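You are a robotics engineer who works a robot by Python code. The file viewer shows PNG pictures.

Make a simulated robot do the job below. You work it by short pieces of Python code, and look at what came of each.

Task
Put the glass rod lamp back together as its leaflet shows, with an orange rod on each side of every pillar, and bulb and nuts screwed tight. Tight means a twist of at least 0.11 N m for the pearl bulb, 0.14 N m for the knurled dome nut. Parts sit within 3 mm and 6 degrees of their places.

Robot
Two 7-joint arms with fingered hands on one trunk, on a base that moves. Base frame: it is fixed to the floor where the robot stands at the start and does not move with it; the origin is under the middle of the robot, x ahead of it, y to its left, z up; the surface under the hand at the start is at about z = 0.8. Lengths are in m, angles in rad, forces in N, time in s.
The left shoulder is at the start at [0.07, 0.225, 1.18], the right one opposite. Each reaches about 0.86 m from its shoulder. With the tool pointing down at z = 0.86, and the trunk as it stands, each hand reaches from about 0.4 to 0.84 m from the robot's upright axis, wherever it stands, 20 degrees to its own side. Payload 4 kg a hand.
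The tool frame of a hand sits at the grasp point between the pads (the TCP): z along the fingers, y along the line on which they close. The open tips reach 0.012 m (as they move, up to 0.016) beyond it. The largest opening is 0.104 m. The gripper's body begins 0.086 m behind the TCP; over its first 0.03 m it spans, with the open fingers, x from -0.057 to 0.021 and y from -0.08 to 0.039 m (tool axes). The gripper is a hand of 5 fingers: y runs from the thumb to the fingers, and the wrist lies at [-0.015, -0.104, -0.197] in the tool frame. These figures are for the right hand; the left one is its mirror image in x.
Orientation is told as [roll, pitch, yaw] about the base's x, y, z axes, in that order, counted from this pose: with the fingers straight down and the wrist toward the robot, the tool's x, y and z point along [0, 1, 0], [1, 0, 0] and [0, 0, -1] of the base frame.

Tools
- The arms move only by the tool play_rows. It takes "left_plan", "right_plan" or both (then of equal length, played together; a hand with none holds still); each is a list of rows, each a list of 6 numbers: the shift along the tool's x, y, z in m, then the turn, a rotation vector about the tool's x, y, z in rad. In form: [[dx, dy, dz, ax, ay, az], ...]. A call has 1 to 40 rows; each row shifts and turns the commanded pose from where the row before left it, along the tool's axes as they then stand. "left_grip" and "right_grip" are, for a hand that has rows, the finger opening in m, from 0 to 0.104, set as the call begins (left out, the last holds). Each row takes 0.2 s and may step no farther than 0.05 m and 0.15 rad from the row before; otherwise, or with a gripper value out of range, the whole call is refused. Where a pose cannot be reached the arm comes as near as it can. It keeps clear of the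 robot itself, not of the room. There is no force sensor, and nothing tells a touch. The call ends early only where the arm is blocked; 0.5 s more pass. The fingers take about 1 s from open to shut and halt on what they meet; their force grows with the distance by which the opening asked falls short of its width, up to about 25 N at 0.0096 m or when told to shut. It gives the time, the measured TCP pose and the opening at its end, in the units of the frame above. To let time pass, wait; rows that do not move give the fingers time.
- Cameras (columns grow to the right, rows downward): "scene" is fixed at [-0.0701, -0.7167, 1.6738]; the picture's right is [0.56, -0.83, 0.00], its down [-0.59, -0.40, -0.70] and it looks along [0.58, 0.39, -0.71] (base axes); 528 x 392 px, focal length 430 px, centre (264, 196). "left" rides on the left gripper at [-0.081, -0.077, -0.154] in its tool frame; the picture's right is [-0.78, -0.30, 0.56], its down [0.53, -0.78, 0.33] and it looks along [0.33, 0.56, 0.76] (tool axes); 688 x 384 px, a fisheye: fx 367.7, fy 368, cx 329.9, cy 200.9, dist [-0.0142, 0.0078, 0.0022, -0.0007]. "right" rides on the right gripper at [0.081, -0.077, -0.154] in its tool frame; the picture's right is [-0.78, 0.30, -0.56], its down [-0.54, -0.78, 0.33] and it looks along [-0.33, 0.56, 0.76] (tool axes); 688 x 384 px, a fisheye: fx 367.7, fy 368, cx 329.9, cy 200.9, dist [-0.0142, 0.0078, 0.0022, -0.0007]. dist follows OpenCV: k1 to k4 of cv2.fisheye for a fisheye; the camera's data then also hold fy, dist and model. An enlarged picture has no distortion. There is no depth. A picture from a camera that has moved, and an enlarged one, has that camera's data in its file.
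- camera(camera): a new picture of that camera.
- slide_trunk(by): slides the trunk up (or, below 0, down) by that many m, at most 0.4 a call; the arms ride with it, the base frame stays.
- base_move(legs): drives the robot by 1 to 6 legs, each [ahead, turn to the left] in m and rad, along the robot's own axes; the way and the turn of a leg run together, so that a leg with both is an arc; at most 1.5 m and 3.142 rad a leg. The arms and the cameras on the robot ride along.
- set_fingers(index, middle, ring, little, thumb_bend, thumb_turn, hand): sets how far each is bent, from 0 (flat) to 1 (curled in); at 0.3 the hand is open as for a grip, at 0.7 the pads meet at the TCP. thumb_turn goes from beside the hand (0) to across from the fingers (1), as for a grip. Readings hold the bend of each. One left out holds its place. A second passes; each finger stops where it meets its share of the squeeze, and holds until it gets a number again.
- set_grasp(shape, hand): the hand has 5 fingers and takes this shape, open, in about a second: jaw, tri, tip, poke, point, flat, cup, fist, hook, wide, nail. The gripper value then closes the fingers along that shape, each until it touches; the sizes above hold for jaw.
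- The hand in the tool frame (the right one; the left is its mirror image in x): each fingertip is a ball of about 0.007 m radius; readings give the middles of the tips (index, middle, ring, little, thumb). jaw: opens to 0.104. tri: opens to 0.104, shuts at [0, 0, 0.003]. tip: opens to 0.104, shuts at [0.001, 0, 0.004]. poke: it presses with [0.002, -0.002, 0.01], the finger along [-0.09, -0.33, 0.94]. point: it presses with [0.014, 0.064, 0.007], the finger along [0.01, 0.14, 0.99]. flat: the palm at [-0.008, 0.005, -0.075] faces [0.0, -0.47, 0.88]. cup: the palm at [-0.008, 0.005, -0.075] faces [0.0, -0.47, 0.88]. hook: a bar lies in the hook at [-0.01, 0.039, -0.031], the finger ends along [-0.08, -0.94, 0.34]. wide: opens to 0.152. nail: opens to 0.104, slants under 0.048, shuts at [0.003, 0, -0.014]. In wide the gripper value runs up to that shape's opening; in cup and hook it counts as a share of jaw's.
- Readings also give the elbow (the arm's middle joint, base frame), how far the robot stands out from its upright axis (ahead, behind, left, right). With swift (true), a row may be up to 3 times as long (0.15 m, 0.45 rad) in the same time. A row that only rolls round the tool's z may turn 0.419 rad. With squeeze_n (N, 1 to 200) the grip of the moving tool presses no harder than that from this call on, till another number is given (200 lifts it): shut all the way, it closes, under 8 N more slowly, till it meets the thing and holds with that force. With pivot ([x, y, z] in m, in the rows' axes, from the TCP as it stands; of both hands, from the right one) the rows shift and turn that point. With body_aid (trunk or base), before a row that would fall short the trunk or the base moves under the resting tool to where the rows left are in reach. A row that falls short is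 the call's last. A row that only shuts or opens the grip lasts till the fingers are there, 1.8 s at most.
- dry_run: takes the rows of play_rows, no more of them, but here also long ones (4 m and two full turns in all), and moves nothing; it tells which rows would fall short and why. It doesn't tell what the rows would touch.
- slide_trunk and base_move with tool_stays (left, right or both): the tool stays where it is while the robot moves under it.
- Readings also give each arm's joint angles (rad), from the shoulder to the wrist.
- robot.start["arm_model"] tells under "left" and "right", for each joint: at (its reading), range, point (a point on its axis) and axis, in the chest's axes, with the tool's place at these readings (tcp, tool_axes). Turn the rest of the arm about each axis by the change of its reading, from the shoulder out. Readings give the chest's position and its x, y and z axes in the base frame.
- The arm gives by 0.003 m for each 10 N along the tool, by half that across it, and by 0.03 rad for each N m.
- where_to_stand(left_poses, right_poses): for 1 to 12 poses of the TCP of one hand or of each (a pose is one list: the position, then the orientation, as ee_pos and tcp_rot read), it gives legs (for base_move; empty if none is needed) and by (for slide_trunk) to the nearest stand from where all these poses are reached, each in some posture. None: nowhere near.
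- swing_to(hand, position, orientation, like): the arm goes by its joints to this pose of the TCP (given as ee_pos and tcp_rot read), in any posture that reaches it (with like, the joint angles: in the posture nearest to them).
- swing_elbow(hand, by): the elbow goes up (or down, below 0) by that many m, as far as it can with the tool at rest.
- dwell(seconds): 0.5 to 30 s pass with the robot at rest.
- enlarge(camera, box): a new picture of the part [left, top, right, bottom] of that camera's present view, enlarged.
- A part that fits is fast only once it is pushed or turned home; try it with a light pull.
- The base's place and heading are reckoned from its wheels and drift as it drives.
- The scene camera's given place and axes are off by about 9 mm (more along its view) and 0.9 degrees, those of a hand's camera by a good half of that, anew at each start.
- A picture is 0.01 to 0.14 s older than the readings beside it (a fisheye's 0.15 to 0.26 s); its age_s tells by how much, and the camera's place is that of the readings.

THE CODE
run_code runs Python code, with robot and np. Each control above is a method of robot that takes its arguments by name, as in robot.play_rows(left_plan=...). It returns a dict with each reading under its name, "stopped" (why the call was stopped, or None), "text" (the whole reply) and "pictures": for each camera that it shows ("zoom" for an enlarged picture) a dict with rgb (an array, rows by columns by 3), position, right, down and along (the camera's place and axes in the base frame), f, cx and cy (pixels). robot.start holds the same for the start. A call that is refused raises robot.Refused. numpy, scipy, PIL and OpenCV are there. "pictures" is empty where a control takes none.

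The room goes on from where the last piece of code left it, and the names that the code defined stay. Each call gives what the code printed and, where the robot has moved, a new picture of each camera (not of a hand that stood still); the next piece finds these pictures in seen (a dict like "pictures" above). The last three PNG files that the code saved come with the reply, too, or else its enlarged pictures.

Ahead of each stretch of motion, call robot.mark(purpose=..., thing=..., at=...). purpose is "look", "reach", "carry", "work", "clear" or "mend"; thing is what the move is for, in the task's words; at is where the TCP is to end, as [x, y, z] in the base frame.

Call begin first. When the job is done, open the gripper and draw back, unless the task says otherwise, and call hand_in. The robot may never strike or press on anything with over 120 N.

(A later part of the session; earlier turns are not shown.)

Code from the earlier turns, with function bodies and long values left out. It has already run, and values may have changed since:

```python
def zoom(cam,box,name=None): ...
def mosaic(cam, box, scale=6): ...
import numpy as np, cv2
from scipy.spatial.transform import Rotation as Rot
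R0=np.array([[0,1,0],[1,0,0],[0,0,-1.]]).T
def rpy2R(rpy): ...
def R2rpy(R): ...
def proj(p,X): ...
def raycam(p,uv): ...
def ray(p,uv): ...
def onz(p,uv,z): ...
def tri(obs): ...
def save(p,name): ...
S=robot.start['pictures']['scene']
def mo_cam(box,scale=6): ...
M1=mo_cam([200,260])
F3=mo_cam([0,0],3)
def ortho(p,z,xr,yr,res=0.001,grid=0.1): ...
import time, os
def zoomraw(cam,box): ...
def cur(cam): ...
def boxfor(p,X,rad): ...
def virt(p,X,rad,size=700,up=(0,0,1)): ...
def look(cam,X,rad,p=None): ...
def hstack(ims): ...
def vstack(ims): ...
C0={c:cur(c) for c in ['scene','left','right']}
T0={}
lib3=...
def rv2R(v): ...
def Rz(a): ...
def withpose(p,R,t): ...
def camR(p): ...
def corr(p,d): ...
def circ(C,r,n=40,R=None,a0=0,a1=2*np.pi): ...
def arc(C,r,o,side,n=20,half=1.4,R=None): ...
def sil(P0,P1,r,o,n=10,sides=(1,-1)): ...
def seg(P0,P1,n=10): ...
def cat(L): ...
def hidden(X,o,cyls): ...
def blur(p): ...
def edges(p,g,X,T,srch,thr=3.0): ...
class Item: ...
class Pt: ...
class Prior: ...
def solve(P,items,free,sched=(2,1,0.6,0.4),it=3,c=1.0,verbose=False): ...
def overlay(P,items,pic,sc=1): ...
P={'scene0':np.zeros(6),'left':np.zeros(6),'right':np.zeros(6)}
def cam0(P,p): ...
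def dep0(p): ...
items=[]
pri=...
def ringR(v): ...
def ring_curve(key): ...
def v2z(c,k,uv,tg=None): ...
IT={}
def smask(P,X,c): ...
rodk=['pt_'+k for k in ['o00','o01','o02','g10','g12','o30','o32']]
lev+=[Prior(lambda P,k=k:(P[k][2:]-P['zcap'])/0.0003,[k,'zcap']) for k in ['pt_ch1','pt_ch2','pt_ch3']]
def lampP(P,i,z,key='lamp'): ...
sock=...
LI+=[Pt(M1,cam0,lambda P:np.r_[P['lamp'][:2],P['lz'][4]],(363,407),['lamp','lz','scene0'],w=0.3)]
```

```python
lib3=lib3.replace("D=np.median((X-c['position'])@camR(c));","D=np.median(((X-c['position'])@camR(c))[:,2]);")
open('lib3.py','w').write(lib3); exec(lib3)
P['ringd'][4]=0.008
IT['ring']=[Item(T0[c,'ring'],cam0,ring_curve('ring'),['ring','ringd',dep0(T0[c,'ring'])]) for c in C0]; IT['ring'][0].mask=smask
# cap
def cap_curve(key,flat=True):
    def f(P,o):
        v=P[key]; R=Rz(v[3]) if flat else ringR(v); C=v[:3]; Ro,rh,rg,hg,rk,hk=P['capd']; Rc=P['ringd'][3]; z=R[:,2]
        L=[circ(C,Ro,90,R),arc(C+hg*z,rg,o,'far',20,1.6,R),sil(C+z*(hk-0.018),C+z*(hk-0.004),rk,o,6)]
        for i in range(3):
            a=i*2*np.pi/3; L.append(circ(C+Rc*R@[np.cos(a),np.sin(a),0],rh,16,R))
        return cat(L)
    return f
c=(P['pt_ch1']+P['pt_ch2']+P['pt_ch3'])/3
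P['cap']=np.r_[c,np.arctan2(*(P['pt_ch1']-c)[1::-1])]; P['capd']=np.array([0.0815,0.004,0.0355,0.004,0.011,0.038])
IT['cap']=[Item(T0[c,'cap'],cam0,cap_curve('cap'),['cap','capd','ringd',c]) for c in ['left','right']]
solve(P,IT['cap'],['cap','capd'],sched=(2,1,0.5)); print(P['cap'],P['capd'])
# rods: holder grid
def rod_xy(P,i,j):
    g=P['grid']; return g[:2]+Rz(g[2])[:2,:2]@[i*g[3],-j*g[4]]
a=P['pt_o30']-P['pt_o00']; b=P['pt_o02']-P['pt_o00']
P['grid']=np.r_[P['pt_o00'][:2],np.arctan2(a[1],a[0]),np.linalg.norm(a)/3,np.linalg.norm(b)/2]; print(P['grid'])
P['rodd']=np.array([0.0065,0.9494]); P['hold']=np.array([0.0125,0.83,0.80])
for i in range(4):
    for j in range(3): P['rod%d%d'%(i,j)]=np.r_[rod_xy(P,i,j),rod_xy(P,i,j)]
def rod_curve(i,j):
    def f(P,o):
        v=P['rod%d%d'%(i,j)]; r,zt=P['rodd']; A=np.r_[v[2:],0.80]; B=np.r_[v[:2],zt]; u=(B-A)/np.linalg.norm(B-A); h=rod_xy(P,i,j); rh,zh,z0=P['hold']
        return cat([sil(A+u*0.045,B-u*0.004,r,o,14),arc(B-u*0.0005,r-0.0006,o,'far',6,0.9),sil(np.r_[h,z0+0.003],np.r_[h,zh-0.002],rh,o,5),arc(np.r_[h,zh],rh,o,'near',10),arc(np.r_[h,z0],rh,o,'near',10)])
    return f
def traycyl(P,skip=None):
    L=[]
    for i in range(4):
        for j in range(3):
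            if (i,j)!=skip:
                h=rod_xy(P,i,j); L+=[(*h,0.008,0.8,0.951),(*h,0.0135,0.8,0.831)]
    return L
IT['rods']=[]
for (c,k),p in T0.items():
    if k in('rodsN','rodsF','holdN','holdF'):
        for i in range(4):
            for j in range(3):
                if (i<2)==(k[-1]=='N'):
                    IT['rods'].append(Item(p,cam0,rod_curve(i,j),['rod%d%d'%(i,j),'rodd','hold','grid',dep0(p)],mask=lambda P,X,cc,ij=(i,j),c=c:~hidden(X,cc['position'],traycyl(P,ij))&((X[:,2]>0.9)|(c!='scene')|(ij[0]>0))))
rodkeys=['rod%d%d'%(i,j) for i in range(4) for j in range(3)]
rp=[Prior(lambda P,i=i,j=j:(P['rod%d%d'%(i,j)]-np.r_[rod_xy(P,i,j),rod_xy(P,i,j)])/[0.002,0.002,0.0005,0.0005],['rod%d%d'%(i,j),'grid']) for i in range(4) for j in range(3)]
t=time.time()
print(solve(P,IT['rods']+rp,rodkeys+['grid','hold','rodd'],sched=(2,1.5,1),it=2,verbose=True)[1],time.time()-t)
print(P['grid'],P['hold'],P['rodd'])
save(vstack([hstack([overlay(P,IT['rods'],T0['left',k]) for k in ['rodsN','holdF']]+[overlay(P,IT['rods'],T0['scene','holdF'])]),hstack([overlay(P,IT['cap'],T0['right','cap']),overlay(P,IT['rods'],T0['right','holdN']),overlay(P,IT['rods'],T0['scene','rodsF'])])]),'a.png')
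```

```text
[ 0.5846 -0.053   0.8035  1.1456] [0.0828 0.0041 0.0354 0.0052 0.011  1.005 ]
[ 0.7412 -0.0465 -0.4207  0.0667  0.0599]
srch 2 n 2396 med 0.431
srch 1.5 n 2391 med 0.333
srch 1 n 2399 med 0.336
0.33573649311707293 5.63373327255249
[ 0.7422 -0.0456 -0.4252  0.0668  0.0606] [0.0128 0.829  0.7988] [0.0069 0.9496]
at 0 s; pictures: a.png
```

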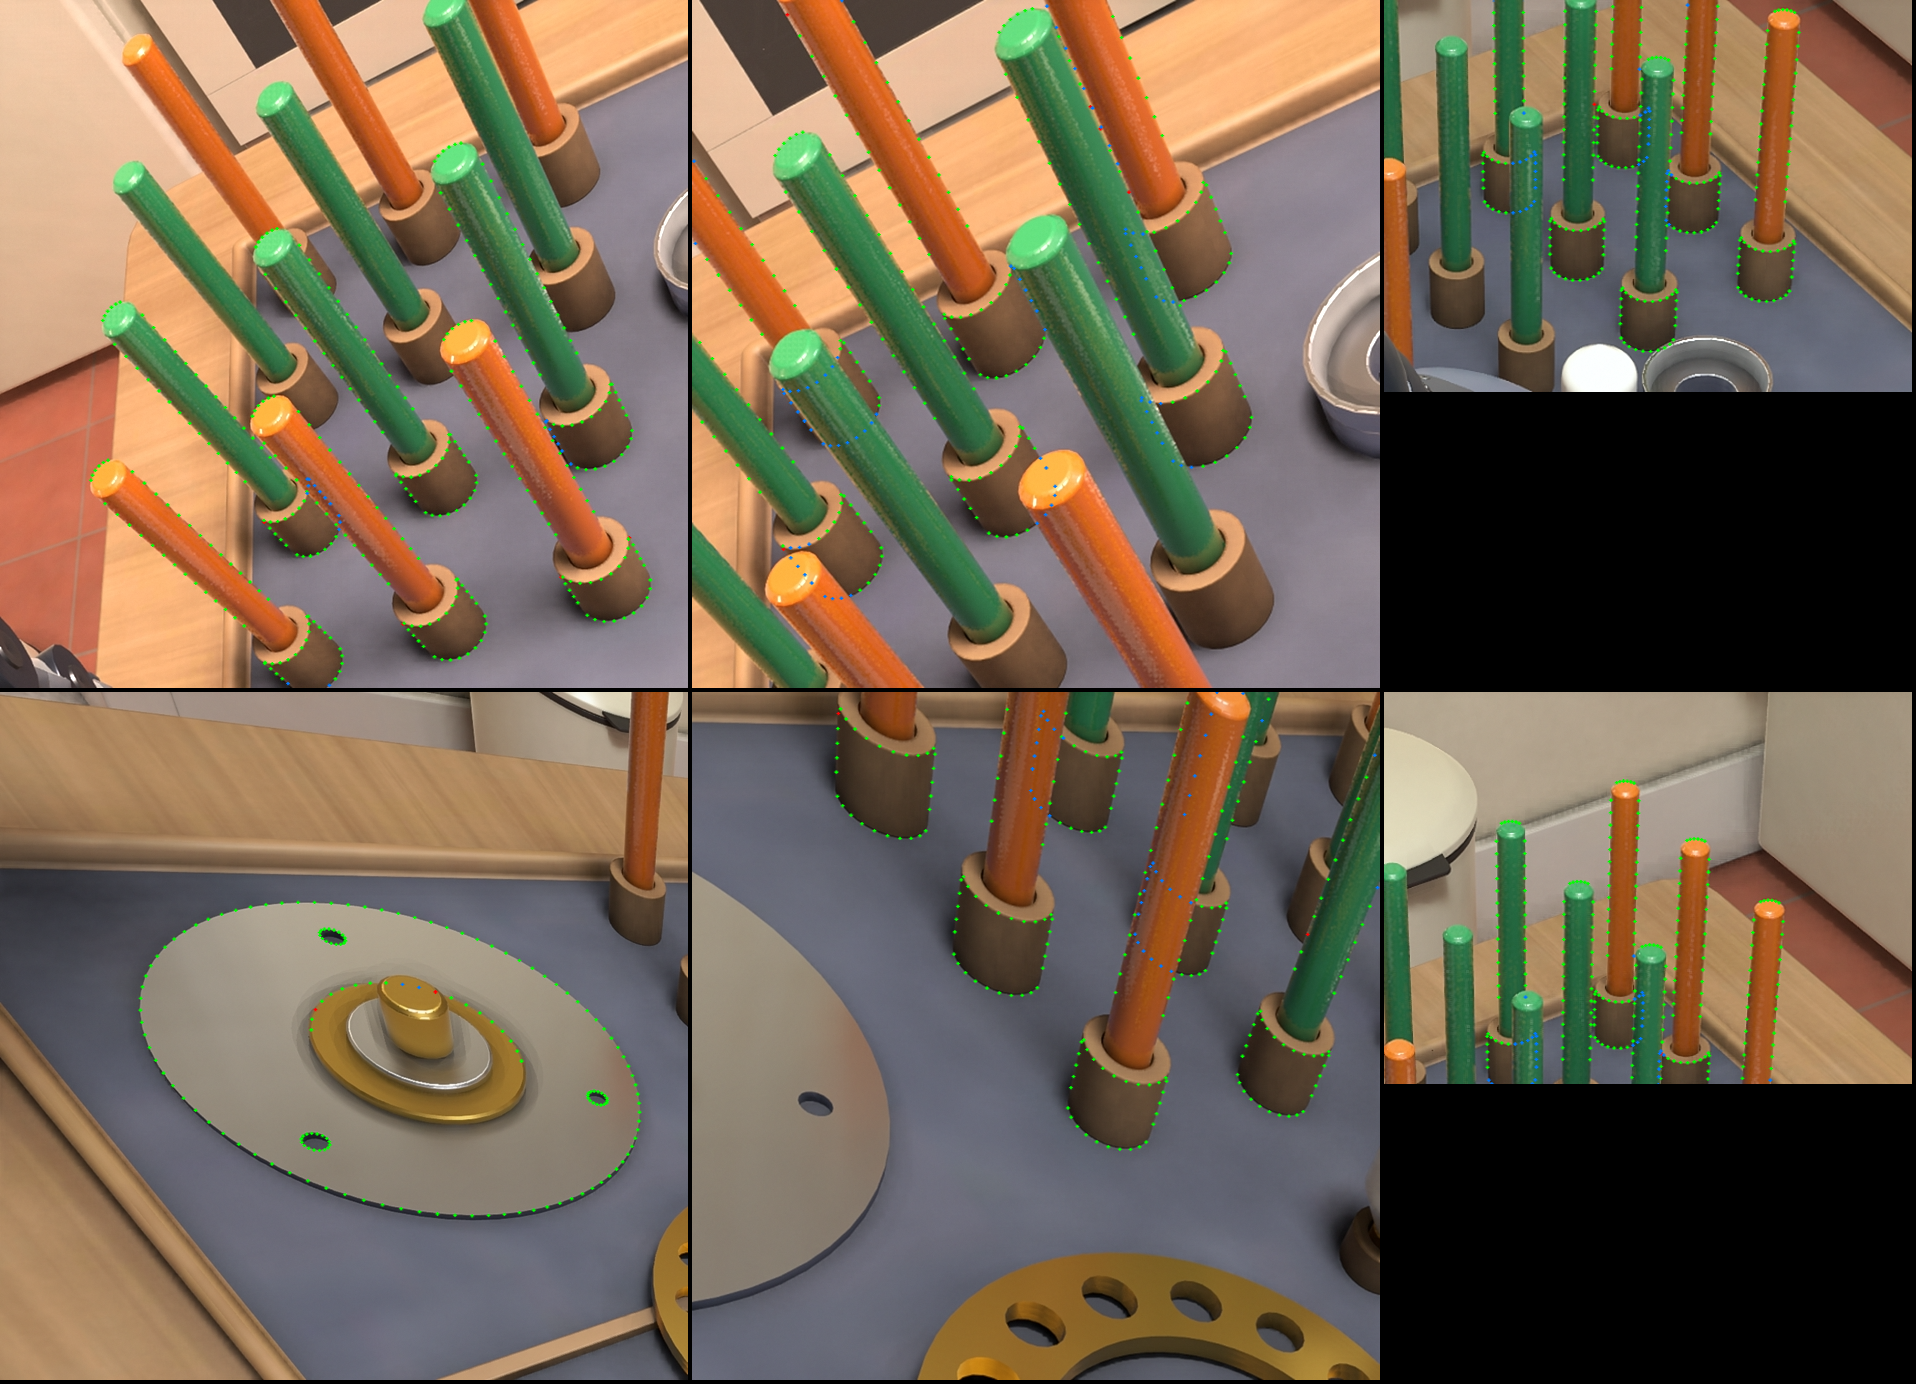

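```python
def cap_curve(key,flat=True):
    def f(P,o):
        v=P[key]; R=Rz(v[3]) if flat else ringR(v); C=v[:3]; Ro,rh,rg,hg,rk,hk=P['capd']; Rc=P['ringd'][3]; z=R[:,2]
        L=[circ(C,Ro,90,R),arc(C+hg*z,rg,o,'far',20,1.6,R),sil(C+z*(0.016),C+z*(0.034),rk,o,6),arc(C+hk*z,rk-0.002,o,'far',8,0.9,R)]
        for i in range(3):
            a=i*2*np.pi/3; L.append(circ(C+Rc*R@[np.cos(a),np.sin(a),0],rh,16,R))
        return cat(L)
    return f
P['capd'][5]=0.038
IT['cap']=[Item(T0[c,'cap'],cam0,cap_curve('cap'),['cap','capd','ringd',c]) for c in ['left','right']]
# bulb, reflector start values
def vv(c,k,uv): return (cam0(P,T0[c,k]),v2z(c,k,np.array([uv],float))[0])
X,e=tri([vv('scene','bulb',(466,294)),vv('left','bulb',(1029-704,211)),vv('right','bulb',(1833-1408,235))]);print('refl rim',X,e)
P['refl']=X.copy(); P['refld']=np.array([0.028,0.0145,0.0135,0.025])
X,e=tri([vv('scene','bulb',(248,280)),vv('left','bulb',(1079-704,285)),vv('right','bulb',(1734-1408,250))]);print('bulb top',X,e)
P['bulb']=np.r_[X[:2],X[:2]]; P['bulbd']=np.array([0.016,X[2],0.013])
def refl_curve(key):
    def f(P,o):
        v=P[key]; C=v[:3]; R=rv2R([v[3],v[4],0]) if len(v)>3 else np.eye(3); z=R[:,2]; Ro,ri,dfl,h=P['refld']
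        return cat([arc(C,Ro,o,'far',30,1.5,R),sil(C-z*0.002,C-z*(h-0.002),Ro,o,8),arc(C-z*h,Ro,o,'near',30,1.4,R),arc(C-z*dfl,ri,o,'far',16,1.4,R)])
    return f
def bulb_curve(P,o):
    v=P['bulb']; r,zt,rh=P['bulbd']; A=np.r_[v[2:],0.8]; B=np.r_[v[:2],zt]; u=(B-A)/np.linalg.norm(B-A)
    return cat([sil(B-u*0.032,B-u*0.008,r,o,14),arc(A,rh,o,'near',12,1.4)])
IT['refl']=[Item(T0[c,'bulb'],cam0,refl_curve('refl'),['refl','refld',dep0(T0[c,'bulb'])],mask=lambda P,X,cc:~hidden(X,cc['position'],[(*P['bulb'][:2],0.0175,0.83,P['bulbd'][1]+0.002)])) for c in C0]
IT['bulb']=[Item(T0[c,'bulb'],cam0,bulb_curve,['bulb','bulbd',dep0(T0[c,'bulb'])],mask=(lambda P,X,cc:X[:,2]>0.85) if c=='scene' else None) for c in C0]
P['bulbd0']=P['bulbd'].copy()
solve(P,IT['refl']+IT['bulb']+[Prior(lambda P:(P['bulbd'][1:2]-P['bulbd0'][1])/1e-4,['bulbd'])],['refl','refld','bulb','bulbd'],sched=(3,2,1,0.6))
print(P['refl'],P['refld'],P['bulb'],P['bulbd'])
# lamp
P['ld']=np.array([0.011,0.0105,0.007,0.003,0.0132,0.0085,0.084,0.095]) # sock outer r, pillar low r, up r, stud r, bulb-socket r, bore r, plate r, foot r
P['lz']=np.r_[P['lz'][:5],0.824,0.812]
def lampcyl(P,key='lamp',grow=0.0005):
    d=P['ld'];z=P['lz'];L=[(*P[key][:2],d[4]+grow,z[5],z[4])]
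    for i in (0,5,10):
        x,y,_=lampP(P,i,0,key); L+=[(x,y,d[1]+grow,z[5],z[1]),(x,y,d[2]+grow,z[1],z[2]),(x,y,d[3]+grow,z[2],z[3])]
    return L
def lamp_curve(key='lamp',parts='spbo'):
    def f(P,o):
        d=P['ld'];z=P['lz'];L=[]; C=lambda zz:np.r_[P[key][:2],zz]
        for i in range(15):
            Q=lambda zz:lampP(P,i,zz,key)
            if i%5:
                if 's' in parts: L+=[arc(Q(z[0]),d[0],o,'far',10,1.5),arc(Q(z[5]),d[0],o,'near',10,1.4)]
            elif 'p' in parts:
                L+=[sil(Q(z[5]+0.008),Q(z[1]-0.003),d[1],o,12),sil(Q(z[1]+0.012),Q(z[2]-0.003),d[2],o,12),sil(Q(z[2]+0.008),Q(z[3]-0.002),d[3],o,4),arc(Q(z[3]),d[3]-0.0006,o,'far',4,0.7),arc(Q(z[1]),d[1]-0.0004,o,'near',8,1.1),arc(Q(z[2]),d[2]-0.0004,o,'near',6,1.1)]
        if 'b' in parts: L+=[arc(C(z[4]),d[4],o,'far',14,1.5),sil(C(z[5]+0.002),C(z[4]-0.002),d[4],o,6)]
        if 'o' in parts: L+=[arc(C(z[5]),d[6],o,'far',40,1.5),arc(C(z[6]),d[7],o,'far',40,1.5)]
        return cat(L)
    return f
def lampmask(P,X,c): return ~hidden(X,c['position'],lampcyl(P,grow=-0.0006))
IT['lamp']=[Item(T0['scene',k],cam0,lamp_curve(),['lamp','lz','ld','ringd','scene0'],mask=lampmask) for k in ['lampB','lampT']]
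solve(P,IT['lamp']+LI,['lamp','lz','ld'],sched=(2,1.5,1,0.6)); print(P['lamp'],P['lz'],P['ld'])
save(vstack([hstack([overlay(P,IT['refl']+IT['bulb'],T0[c,'bulb']) for c in C0]),hstack([overlay(P,IT['lamp'],T0['scene',k],1.8) for k in ['lampB','lampT']])]),'a.png')
```

```text
refl rim [ 0.7795 -0.2631  0.8204] [0.0008 0.0007 0.0003]
bulb top [ 0.7115 -0.2481  0.8713] [0.0002 0.0001 0.0002]
[ 0.7796 -0.2629  0.8212] [0.0281 0.014  0.0101 0.0216] [ 0.7116 -0.248   0.7111 -0.2482] [0.0161 0.8713 0.013 ]
[ 0.2862 -0.4778 -0.4341] [0.8313 0.9055 0.9773 0.995  0.8547 0.8235 0.8071] [0.0109 0.0106 0.0071 0.003  0.013  0.0085 0.0832 0.0963]
at 0 s; pictures: a.png
```

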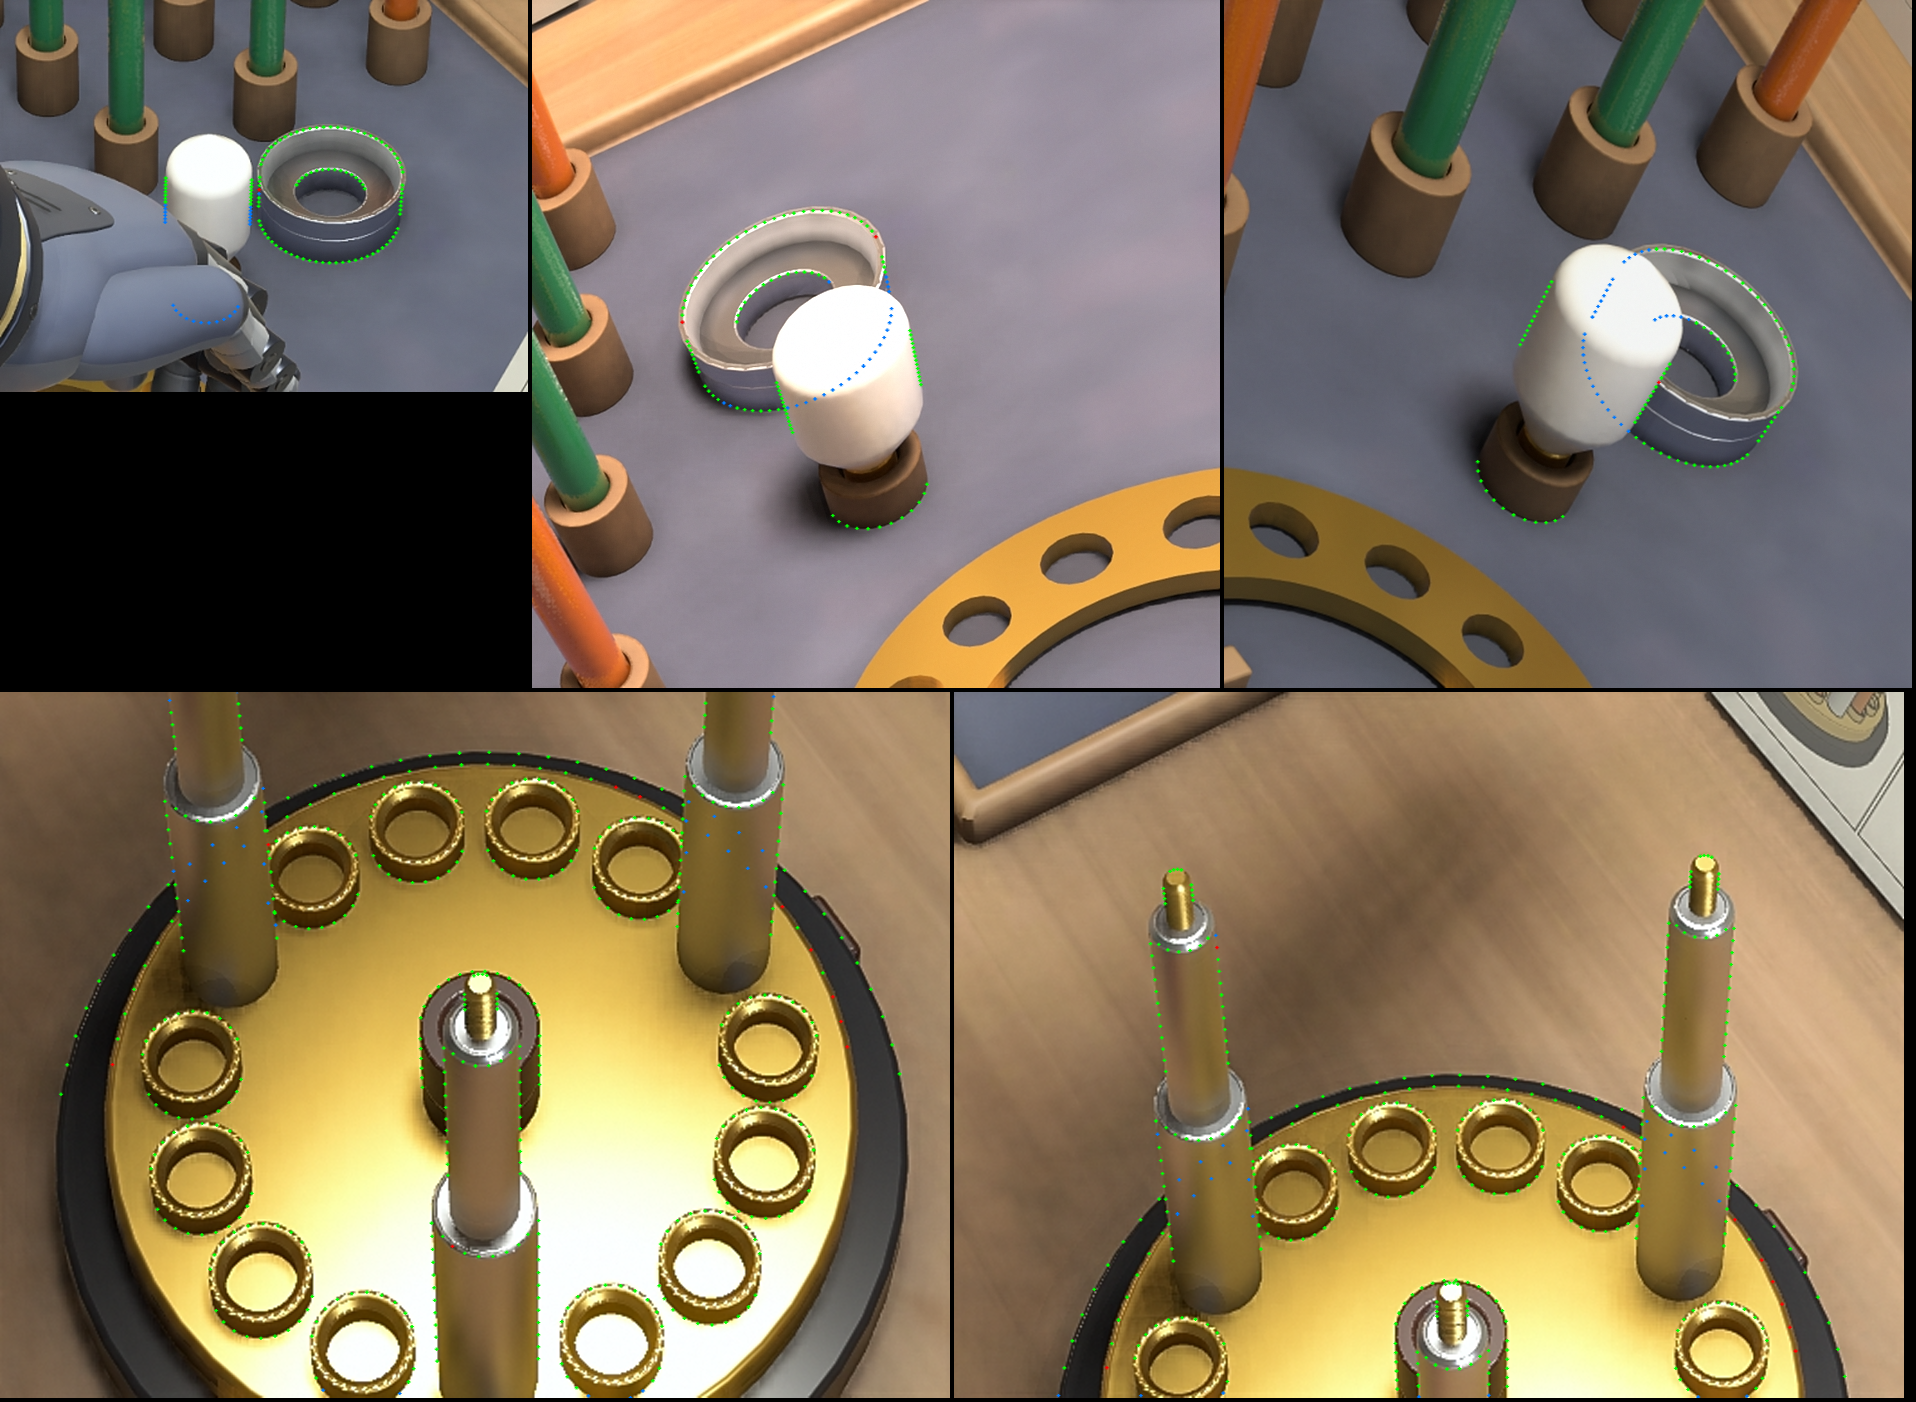

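```python
def rod_curve(i,j):
    def f(P,o):
        v=P['rod%d%d'%(i,j)]; r,zt=P['rodd']; A=np.r_[v[2:],0.80]; B=np.r_[v[:2],zt]; u=(B-A)/np.linalg.norm(B-A); h=rod_xy(P,i,j); rh,zh,z0=P['hold']
        return cat([sil(A+u*0.045,B-u*0.004,r,o,14),arc(B-u*0.0005,r-0.0006,o,'far',6,0.9),sil(np.r_[h,z0+0.003],np.r_[h,zh-0.002],rh,o,5),arc(np.r_[h,zh],rh,o,'near',10),arc(np.r_[h,z0],rh,o,'near',10)])
    return f
bfix=[Prior(lambda P:(P['bulbd'][1:2]-P['bulbd0'][1])/1e-4,['bulbd']),Prior(lambda P:(P['ld'][5:6]-0.0085)/1e-4,['ld'])]
allI=sum(IT.values(),[])
free=['scene0','left','right','ring','ringd','cap','capd','grid','hold','rodd','refl','refld','bulb','bulbd','lamp','lz','ld']+rodkeys+[k for k in P if k.startswith('pt_')]
t=time.time()
sd,m=solve(P,allI+rp+pri+bfix+items,free,sched=(1,0.7,0.6),it=2,verbose=True);print(time.time()-t)
for k in free:
    if not k.startswith('pt_') or 'nut' in k: print(k,P[k],sd[k])
lib4=r'''
AM=robot.start['arm_model']
def fk(side,q):
    m=AM[side]; R=np.eye(3); t=np.zeros(3); pts=[]; axs=[]
    for a,p,q0,qi in zip(m['axis'],m['point'],m['at'],q):
        a=np.array(a);a=a/np.linalg.norm(a);p=np.array(p)
        pts.append(R@p+t); axs.append(R@a)
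        Ri=rv2R(a*(qi-q0)); t=t+R@(p-Ri@p); R=R@Ri
    return R@np.array(m['tcp'])+t,R@np.array(m['tool_axes']).T,np.array(pts),np.array(axs)
def ik(side,pos,R,q0,chest=(0,0,1.18,0),iters=80):
    Rc=Rz(chest[3]); p=Rc.T@(np.asarray(pos)-chest[:3]); Rt=Rc.T@R; rg=np.array(AM[side]['range']); q=np.array(q0,float)
    for _ in range(iters):
        x,Rr,pts,axs=fk(side,q); e=np.r_[p-x,0.3*Rot.from_matrix(Rt@Rr.T).as_rotvec()]
        if np.linalg.norm(e)<2e-5: break
        J=np.vstack([np.cross(axs,x-pts).T,0.3*axs.T])
        for _ in range(2):
            dq=J.T@np.linalg.solve(J@J.T+1e-4*np.eye(6),e)
            bad=((q<=rg[:,0]+0.031)&(dq<0))|((q>=rg[:,1]-0.031)&(dq>0))
            if not bad.any(): break
            J[:,bad]=0
        q=np.clip(q+dq*min(1,0.3/abs(dq).max()),rg[:,0]+0.03,rg[:,1]-0.03)
    return q,np.linalg.norm(e),Rc@pts[3]+chest[:3]
def Ryaw(deg): return Rz(np.radians(deg))@R0
'''
open('lib4.py','w').write(lib4); exec(lib4)
print('leg foot',onz(cam0(P,dict(F3,cam='scene',_R=camR(S))),[(515,962),(500,955)],0.0))
Sc=cam0(P,dict(F3,cam='scene',_R=camR(S)))
print('table edge',onz(Sc,[(415,712),(615,1170),(862,328)],0.796))
print('leaflet',onz(Sc,[(853,752),(1208,1172),(1416,1031)],0.796))
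```

```text
srch 1 n 4960 med 0.158
srch 0.7 n 4961 med 0.148
srch 0.6 n 4959 med 0.148
9.892006397247314
scene0 [0.0089 0.001  0.0016 0.0058 0.0047 0.0109] [0.0028 0.0017 0.0042 0.0005 0.0022 0.0022]
left [-0.0028  0.0017 -0.0017  0.0046 -0.013   0.0066] [0.0022 0.002  0.0016 0.0018 0.0012 0.0023]
right [-0.0009  0.0012  0.0023  0.0019  0.0011 -0.0014] [0.0019 0.0019 0.0017 0.0018 0.0011 0.0024]
ring [ 0.59   -0.2512  0.8144 -0.0016  0.0834  2.3006] [0.0022 0.0022 0.0004 0.0009 0.0008 0.0031]
ringd [0.0811 0.0496 0.0079 0.0649 0.0081] [0.0003 0.0002 0.     0.0002 0.0001]
cap [ 0.5869 -0.0506  0.8037  1.1451] [0.0023 0.0023 0.0004 0.0032]
capd [0.0831 0.0041 0.0355 0.0052 0.0111 0.037 ] [0.0003 0.     0.0002 0.0003 0.0001 0.0003]
grid [ 0.7445 -0.0432 -0.4258  0.0669  0.0609] [0.0026 0.0025 0.0031 0.0003 0.0002]
hold [0.0128 0.8298 0.7996] [0.0001 0.0004 0.0004]
rodd [0.0069 0.9511] [0.     0.0007]
refl [ 0.782  -0.2611  0.8215] [0.0026 0.0024 0.0004]
refld [0.0283 0.0141 0.0101 0.0217] [0.0001 0.0002 0.0003 0.0002]
bulb [ 0.7137 -0.2463  0.7135 -0.2463] [0.0025 0.0023 0.0025 0.0023]
bulbd [0.0161 0.8713 0.0131] [0.0001 0.0001 0.0002]
lamp [ 0.2869 -0.4777 -0.4328] [0.0021 0.0022 0.0031]
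lz [0.8312 0.9045 0.9753 0.9932 0.8543 0.8234 0.8079] [0.0007 0.0008 0.001  0.001  0.0008 0.0007 0.0008]
ld [0.0109 0.0106 0.0071 0.003  0.013  0.0085 0.0835 0.0961] [0.0001 0.0001 0.     0.0001 0.0001 0.0001 0.0003 0.0004]
rod00 [ 0.7447 -0.0433  0.7445 -0.0433] [0.0026 0.0025 0.0027 0.0025]
rod01 [ 0.7194 -0.0987  0.7195 -0.0985] [0.0025 0.0024 0.0026 0.0024]
rod02 [ 0.6943 -0.154   0.6941 -0.1541] [0.0025 0.0023 0.0025 0.0023]
rod10 [ 0.8056 -0.0709  0.8056 -0.0709] [0.0028 0.0026 0.0028 0.0026]
rod11 [ 0.7804 -0.1266  0.7804 -0.1261] [0.0027 0.0025 0.0027 0.0025]
rod12 [ 0.7554 -0.1819  0.7552 -0.1816] [0.0026 0.0024 0.0026 0.0024]
rod20 [ 0.8667 -0.0985  0.8667 -0.0985] [0.0029 0.0027 0.0029 0.0027]
rod21 [ 0.8415 -0.1539  0.8414 -0.1539] [0.0028 0.0026 0.0028 0.0026]
rod22 [ 0.8163 -0.2093  0.8162 -0.2094] [0.0027 0.0025 0.0027 0.0025]
rod30 [ 0.9279 -0.1261  0.9276 -0.126 ] [0.0031 0.0028 0.0031 0.0028]
rod31 [ 0.9026 -0.1816  0.902  -0.1814] [0.003  0.0027 0.003  0.0027]
rod32 [ 0.8772 -0.2369  0.8771 -0.237 ] [0.0029 0.0026 0.0029 0.0026]
pt_nutA [ 0.4663 -0.196   0.8194] [0.0022 0.0022 0.0017]
pt_nutB [ 0.4448 -0.2801  0.8207] [0.0021 0.0021 0.0013]
pt_nutC [ 0.7417 -0.4154  0.8201] [0.0058 0.0045 0.0057]
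leg foot [[0.4758 0.1151 0.    ]
 [0.4722 0.1404 0.    ]]
table edge [[ 0.3497 -0.0487  0.796 ]
 [ 0.1421 -0.4417  0.796 ]
 [ 1.0689 -0.0676  0.796 ]]
leaflet [[ 0.523  -0.3915  0.796 ]
 [ 0.3567 -0.7687  0.796 ]
 [ 0.5317 -0.8565  0.796 ]]
at 0 s; pictures: none, as the robot has not moved
```

```python
rng=np.random.default_rng(0)
def ikall(side,pos,R,chest,n=14):
    rg=np.array(AM[side]['range']); out=[]
    for k in range(n):
        q0=np.array(AM[side]['at']) if k==0 else np.clip(np.array([0.8,0.6,-0.6,1.5,-0.8,0.6,-0.6])*([1]*7 if side=='left' else [1,1,1,1,-1,-1,-1])+rng.normal(0,0.7,7),rg[:,0]+.1,rg[:,1]-.1)
        q,e,el=ik(side,pos,R,q0,np.array(chest),iters=40)
        if e<1e-3: out.append((q,el,np.minimum(q-rg[:,0],rg[:,1]-q)[[0,1,2,4,5,6]].min()))
    return out
def arcend(d,h): return np.array([d*np.sin(h)/h,d*(1-np.cos(h))/h])
h=np.radians(-60); ch=np.r_[arcend(0.06,h),1.28,h]; print(ch)
for name,pos,yaws in [('lamp',(0.287,-0.478,0.89),range(30,-241,-30)),('lampHi',(0.287,-0.478,1.13),range(30,-241,-30)),('far',(0.928,-0.126,0.945),range(60,-91,-30)),('farHi',(0.928,-0.126,1.11),range(60,-91,-30)),('nutA',(0.466,-0.196,0.81),range(30,-181,-30)),('cap',(0.587,-0.05,0.83),range(60,-151,-30)),('refl',(0.782,-0.261,0.81),range(60,-151,-30))]:
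    print(name)
    for y in yaws:
        o=ikall('left',pos,Ryaw(y),ch,n=8)
        if o:
            b=max(o,key=lambda t:t[2]); print('  ',y,len(o),b[0].round(2),b[1].round(2),round(b[2],2))
```

```text
[ 0.0496 -0.0286  1.28   -1.0472]
lamp
   30 5 [ 1.36 -0.2  -1.95  1.   -1.77  1.79 -0.31] [ 0.36 -0.29  1.21] 0.2
   0 8 [ 1.31 -0.06 -1.86  1.31 -2.15  1.77 -0.63] [ 0.4  -0.27  1.19] 0.24
   -30 8 [ 1.36  0.07 -1.93  1.56 -2.34  1.56 -0.94] [ 0.44 -0.25  1.2 ] 0.44
   -60 8 [ 1.38  0.23 -1.96  1.72 -2.52  1.27 -1.32] [ 0.49 -0.22  1.21] 0.34
   -90 5 [ 1.36  0.37 -1.93  1.75 -2.53  0.89 -1.85] [ 0.52 -0.19  1.21] 0.33
   -120 6 [ 0.55  0.23 -0.76  1.64  0.71 -1.25 -0.25] [ 0.42 -0.1   1.01] 0.63
   -150 7 [ 1.25  0.4  -1.69  1.42  1.74 -0.75 -0.74] [ 0.52 -0.18  1.18] 0.8
   -180 5 [ 1.39  0.22 -1.91  1.13 -0.86  0.99  1.63] [ 0.49 -0.23  1.21] 0.62
   -210 6 [ 1.27  0.04 -1.68  0.8   2.05 -1.48 -1.94] [ 0.43 -0.25  1.18] 0.44
   -240 6 [ 1.28 -0.2  -1.76  0.48 -1.19  1.76  0.68] [ 0.36 -0.28  1.18] 0.2
lampHi
   30 4 [ 1.92 -0.15 -1.91  1.2  -1.31  1.97 -0.35] [ 0.38 -0.28  1.38] 0.04
   0 6 [ 1.94 -0.03 -1.85  1.49 -1.57  1.84 -0.68] [ 0.41 -0.26  1.39] 0.16
   -30 4 [ 2.23 -0.01 -2.12  1.73 -1.53  1.32 -1.01] [ 0.4  -0.22  1.47] 0.39
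   -60 6 [ 1.76  0.31 -1.62  1.89 -2.05  1.54 -1.54] [ 0.51 -0.21  1.34] 0.47
   -90 6 [ 1.71  0.45 -1.58  1.92 -1.98  1.22 -2.1 ] [ 0.54 -0.17  1.32] 0.79
   -120 5 [ 2.15  0.39 -2.15  1.81  1.91 -0.53  0.2 ] [ 0.51 -0.15  1.44] 0.42
   -150 6 [ 1.75  0.46 -1.68  1.59  2.06 -0.97 -0.56] [ 0.54 -0.17  1.33] 0.8
   -180 6 [ 1.66  0.33 -1.57  1.32 -0.91  1.34  1.99] [ 0.51 -0.21  1.31] 0.67
   -210 6 [ 1.77  0.13 -1.78  1.04 -0.67  1.62  1.4 ] [ 0.46 -0.25  1.34] 0.38
   -240 7 [ 1.93 -0.14 -2.24  0.82 -0.37  1.83  0.76] [ 0.38 -0.27  1.38] 0.18
far
   30 8 [ 1.39  1.11 -1.8   0.86 -2.07  1.13 -1.56] [0.61 0.03 1.25] 0.76
   0 7 [ 0.56  1.09 -0.36  1.03  0.63 -1.09  0.84] [0.58 0.08 1.15] 0.91
   -30 8 [ 0.49  1.13 -0.27  0.94  1.05 -0.9   0.09] [0.58 0.1  1.16] 1.11
   -60 4 [ 0.75  1.03 -0.2   0.55  1.33 -1.08 -0.88] [0.59 0.05 1.17] 0.93
farHi
   60 4 [ 1.51  0.43  1.2   0.53 -1.79 -1.46  1.16] [ 0.56 -0.15  1.27] 0.55
   30 7 [ 1.29  0.34  0.99  0.99 -1.21 -1.35  0.43] [ 0.54 -0.17  1.21] 0.66
   0 7 [ 1.75  1.35 -1.71  1.14 -2.05  1.19 -2.22] [0.6  0.1  1.29] 0.78
   -30 7 [-0.73  2.36 -0.5   1.06  0.24  0.48  2.55] [ 0.57 -0.    1.44] 0.21
   -60 5 [ 1.04  1.17 -0.34  0.73  1.26 -1.36 -0.66] [0.6  0.07 1.23] 0.65
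nutA
   30 6 [ 1.13  0.75 -2.01  1.97 -2.29  1.72 -0.09] [ 0.58 -0.07  1.16] 0.29
   0 6 [ 1.18  0.81 -2.18  2.11 -2.64  1.62 -0.4 ] [ 0.59 -0.05  1.18] 0.22
   -30 1 [-0.44  0.05  0.01  2.19 -0.29 -1.19  0.58] [0.23 0.14 0.97] 0.45
   -60 4 [-0.49  0.38  0.01  2.18  0.2  -1.02  0.24] [0.32 0.19 1.  ] 0.66
   -90 8 [ 0.2   1.3  -1.07  2.08  0.29 -0.48  0.78] [0.57 0.15 1.18] 1.27
   -120 3 [-0.31  0.62  0.04  1.94  1.12 -1.18 -0.97] [0.42 0.17 1.02] 0.82
   -150 6 [ 0.33  1.16 -0.93  1.78 -1.41  0.88  1.77] [0.57 0.12 1.15] 1.13
   -180 7 [ 0.94  1.09 -1.62  1.66 -1.19  1.04  1.32] [0.59 0.05 1.18] 0.94
cap
   60 7 [ 1.22  1.27 -2.07  1.99 -2.17  1.53 -0.08] [0.6  0.09 1.23] 0.48
   30 8 [ 0.19  1.35 -1.03  2.12  0.47 -1.57  2.57] [0.57 0.16 1.2 ] 0.43
   0 2 [-0.27 -0.22  0.72  2.19 -0.18 -1.23  0.31] [0.19 0.06 0.96] 0.18
   -30 3 [-0.61  0.21  0.57  2.16  0.35 -1.06  0.22] [0.26 0.21 1.01] 0.54
   -60 4 [-0.1   1.71 -1.11  2.04 -0.69 -0.45  2.27] [0.57 0.18 1.31] 0.73
   -90 5 [ 0.49  1.7  -1.57  1.88 -2.56 -0.15 -2.61] [0.56 0.2  1.3 ] 0.3
   -120 6 [-0.94  1.91 -0.35  1.71 -2.64 -0.54 -2.73] [0.6  0.1  1.33] 0.21
   -150 4 [-0.46  1.44 -0.24  1.58 -0.94  1.    1.14] [0.56 0.19 1.23] 0.69
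refl
   60 6 [ 1.15  0.53 -1.79  0.45 -1.92  1.39 -0.94] [ 0.54 -0.13  1.16] 0.61
   30 6 [ 1.21  0.78 -1.91  0.97 -2.14  1.19 -1.03] [ 0.58 -0.07  1.19] 0.66
   0 8 [ 0.55  0.83 -0.71  1.19  0.34 -1.15  1.4 ] [0.55 0.02 1.09] 0.85
   -30 8 [ 0.38  0.87 -0.49  1.23  0.52 -0.84  0.76] [0.54 0.06 1.08] 1.17
   -60 5 [ 0.48  0.97 -0.66  1.08  1.22 -0.61 -0.14] [0.56 0.07 1.11] 1.37
   -90 6 [ 1.    0.98 -1.59  0.73 -0.63  0.68  1.79] [0.59 0.01 1.17] 0.98
at 0 s; pictures: none, as the robot has not moved
```

```python
LOG=[]
def show(r,sides=('left',)):
    LOG.append({k:v for k,v in r.items() if k!='pictures'})
    global ST
    ST=r
    print('t',r.get('clock'),'stopped',r.get('stopped'),'chest',r.get('chest position'))
    for s in sides:
        print(' ',s,r[s+'_ee_pos'],np.degrees(r[s+'_tcp_rot']).round(2),'w',r[s+'_gripper_width'],r[s+'_shape'],'bend',r[s+'_bend'],'q',r[s+'_joint angles'],'elb',r[s+'_elbow'])
robot.mark(purpose='reach',thing='stand for the lamp and its parts',at=[0.258,-0.495,1.169])
r=robot.slide_trunk(by=0.1); show(r,('left','right'))
r=robot.base_move(legs=[[0.06,-1.047]]); show(r,('left','right')); print(r['text'])
```

```text
t 1.8 stopped None chest [0.0004, -0.0001, 1.2791]
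  left [0.5068, -0.0534, 1.1682] [0.06 0.11 0.06] w 0.1039 jaw bend [0.3, 0.3, 0.3, 0.3, 0.3, 0.97] q [1.815, 0.202, -1.559, 1.787, -1.969, 1.588, -1.562] elb [0.3897, 0.2736, 1.359]
  right [0.4134, -0.3726, 1.1373] [0.11 0.11 0.  ] w 0.1036 jaw bend [0.3, 0.3, 0.3, 0.3, 0.3, 0.97] q [0.115, 2.351, -0.368, 2.313, 1.517, -0.4, 0.852] elb [0.0621, -0.4637, 1.5062]
t 4.9 stopped None chest [0.0523, -0.0295, 1.2789]
  left [0.2634, -0.4919, 1.1696] [ -0.11   0.   -59.59] w 0.1039 jaw bend [0.3, 0.3, 0.3, 0.3, 0.3, 0.97] q [1.817, 0.202, -1.557, 1.787, -1.967, 1.588, -1.562] elb [0.4803, -0.2276, 1.3594]
  right [-0.0587, -0.5733, 1.1368] [  0.06  -0.06 -59.59] w 0.1036 jaw bend [0.3, 0.3, 0.3, 0.3, 0.3, 0.97] q [0.117, 2.351, -0.37, 2.314, 1.518, -0.401, 0.852] elb [-0.3152, -0.3208, 1.5067]
clock: 4.9
left_ee_pos: [0.2634, -0.4919, 1.1696]
left_tcp_rot: [-0.002, 0.0, -1.04]
left_gripper_width: 0.1039
left_shape: jaw
left_bend: [0.3, 0.3, 0.3, 0.3, 0.3, 0.97]
left_fingertips: [[-0.0056, 0.0583, 0.003], [0.0106, 0.0589, 0.0046], [0.0278, 0.0596, 0.0002], [0.0423, 0.0575, -0.018], [0.0001, -0.0593, 0.002]]
left_joint angles: [1.817, 0.202, -1.557, 1.787, -1.967, 1.588, -1.562]
left_elbow: [0.4803, -0.2276, 1.3594]
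right_ee_pos: [-0.0587, -0.5733, 1.1368]
right_tcp_rot: [0.001, -0.001, -1.04]
right_gripper_width: 0.1036
right_shape: jaw
right_bend: [0.3, 0.3, 0.3, 0.3, 0.3, 0.97]
right_fingertips: [[0.0061, 0.0578, 0.0022], [-0.0105, 0.0589, 0.0045], [-0.0277, 0.0596, 0.0003], [-0.0428, 0.0571, -0.0193], [-0.0007, -0.0593, 0.0027]]
right_joint angles: [0.117, 2.351, -0.37, 2.314, 1.518, -0.401, 0.852]
right_elbow: [-0.3152, -0.3208, 1.5067]
trunk travel left (down, up): [-0.774, 0.166]
robot x, y, heading: [0.0545, -0.0292, -1.042]
stands out: [0.582, 0.27, 0.322, 0.542]
chest position: [0.0523, -0.0295, 1.2789]
chest axes: [[0.5062, -0.8624, 0.0], [0.8624, 0.5062, -0.0002], [0.0001, 0.0001, 1.0]]
at 5 s; pictures: scene, right, left
```

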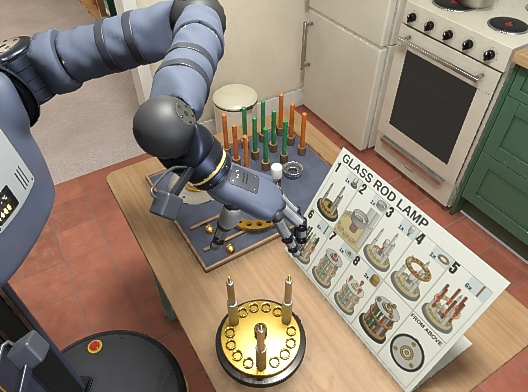

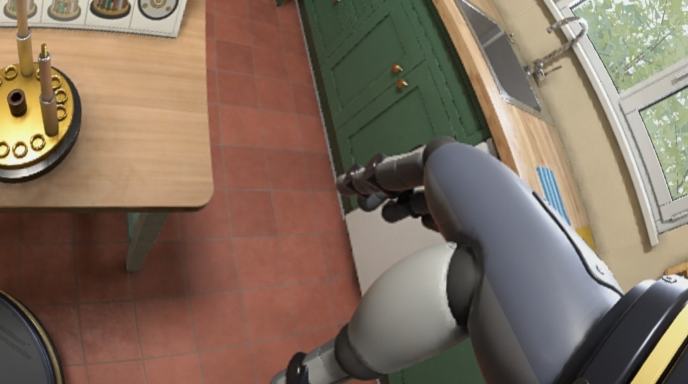

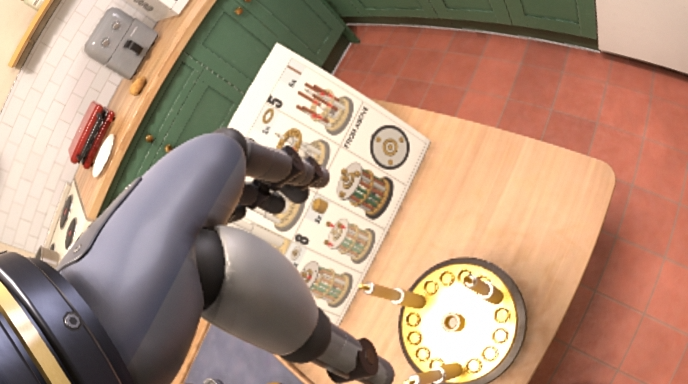

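```python
C1={c:cur(c) for c in ['scene','left','right']}
for st,C in [(robot.start,C0),(ST,C1)]:
    for s in ['left','right']:
        R=rpy2R(st[s+'_tcp_rot']); print(s,R.T@(C[s]['position']-st[s+'_ee_pos']),Rot.from_matrix(R.T@camR(C[s])).as_rotvec())
        x,Rr,_,_=fk(s,st[s+'_joint angles']); Rc=np.array(st['chest axes']).T
        print('   fk diff',Rc@x+st['chest position']-st[s+'_ee_pos'],Rot.from_matrix(Rc@Rr@R.T).as_rotvec())
LC=np.r_[P['lamp'][:2],0.9]
T1={}
T1['left','lamp']=look('left',(0.287,-0.478,0.87),0.12)
T1['right','lamp']=look('right',(0.287,-0.478,0.9),0.13)
T1['left','leaf']=zoomraw('left',[250,50,430,320])
T1['scene','hand']=look('scene',(0.25,-0.46,1.25),0.13)
T1['scene','lamp']=look('scene',(0.287,-0.478,0.89),0.115)
T1['left','hand']=zoomraw('left',[120,90,420,384])
save(hstack([T1['left','lamp'],T1['right','lamp']]),'a.png')
save(mosaic('scene',[130,90,320,270]),'b.png')
```

```text
left [-0.0813 -0.0776 -0.1518] [-0.6739 -0.6765 -2.508 ]
   fk diff [-0.0008  0.0004  0.0005] [-0.001  -0.0021  0.0015]
right [ 0.0805 -0.0753 -0.1543] [-0.6728  0.6704  2.5063]
   fk diff [0.     0.0003 0.0004] [ 0.0005  0.001  -0.0012]
left [-0.0825 -0.0767 -0.1518] [-0.6782 -0.6725 -2.5044]
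   fk diff [-0.0014 -0.0008  0.0002] [ 0.0005 -0.0003  0.0003]
right [ 0.0809 -0.0757 -0.156 ] [-0.6716  0.6689  2.5076]
   fk diff [-0.0007 -0.0011  0.001 ] [ 0.0014  0.0004 -0.0013]
at 5 s; pictures: a.png, b.png
```

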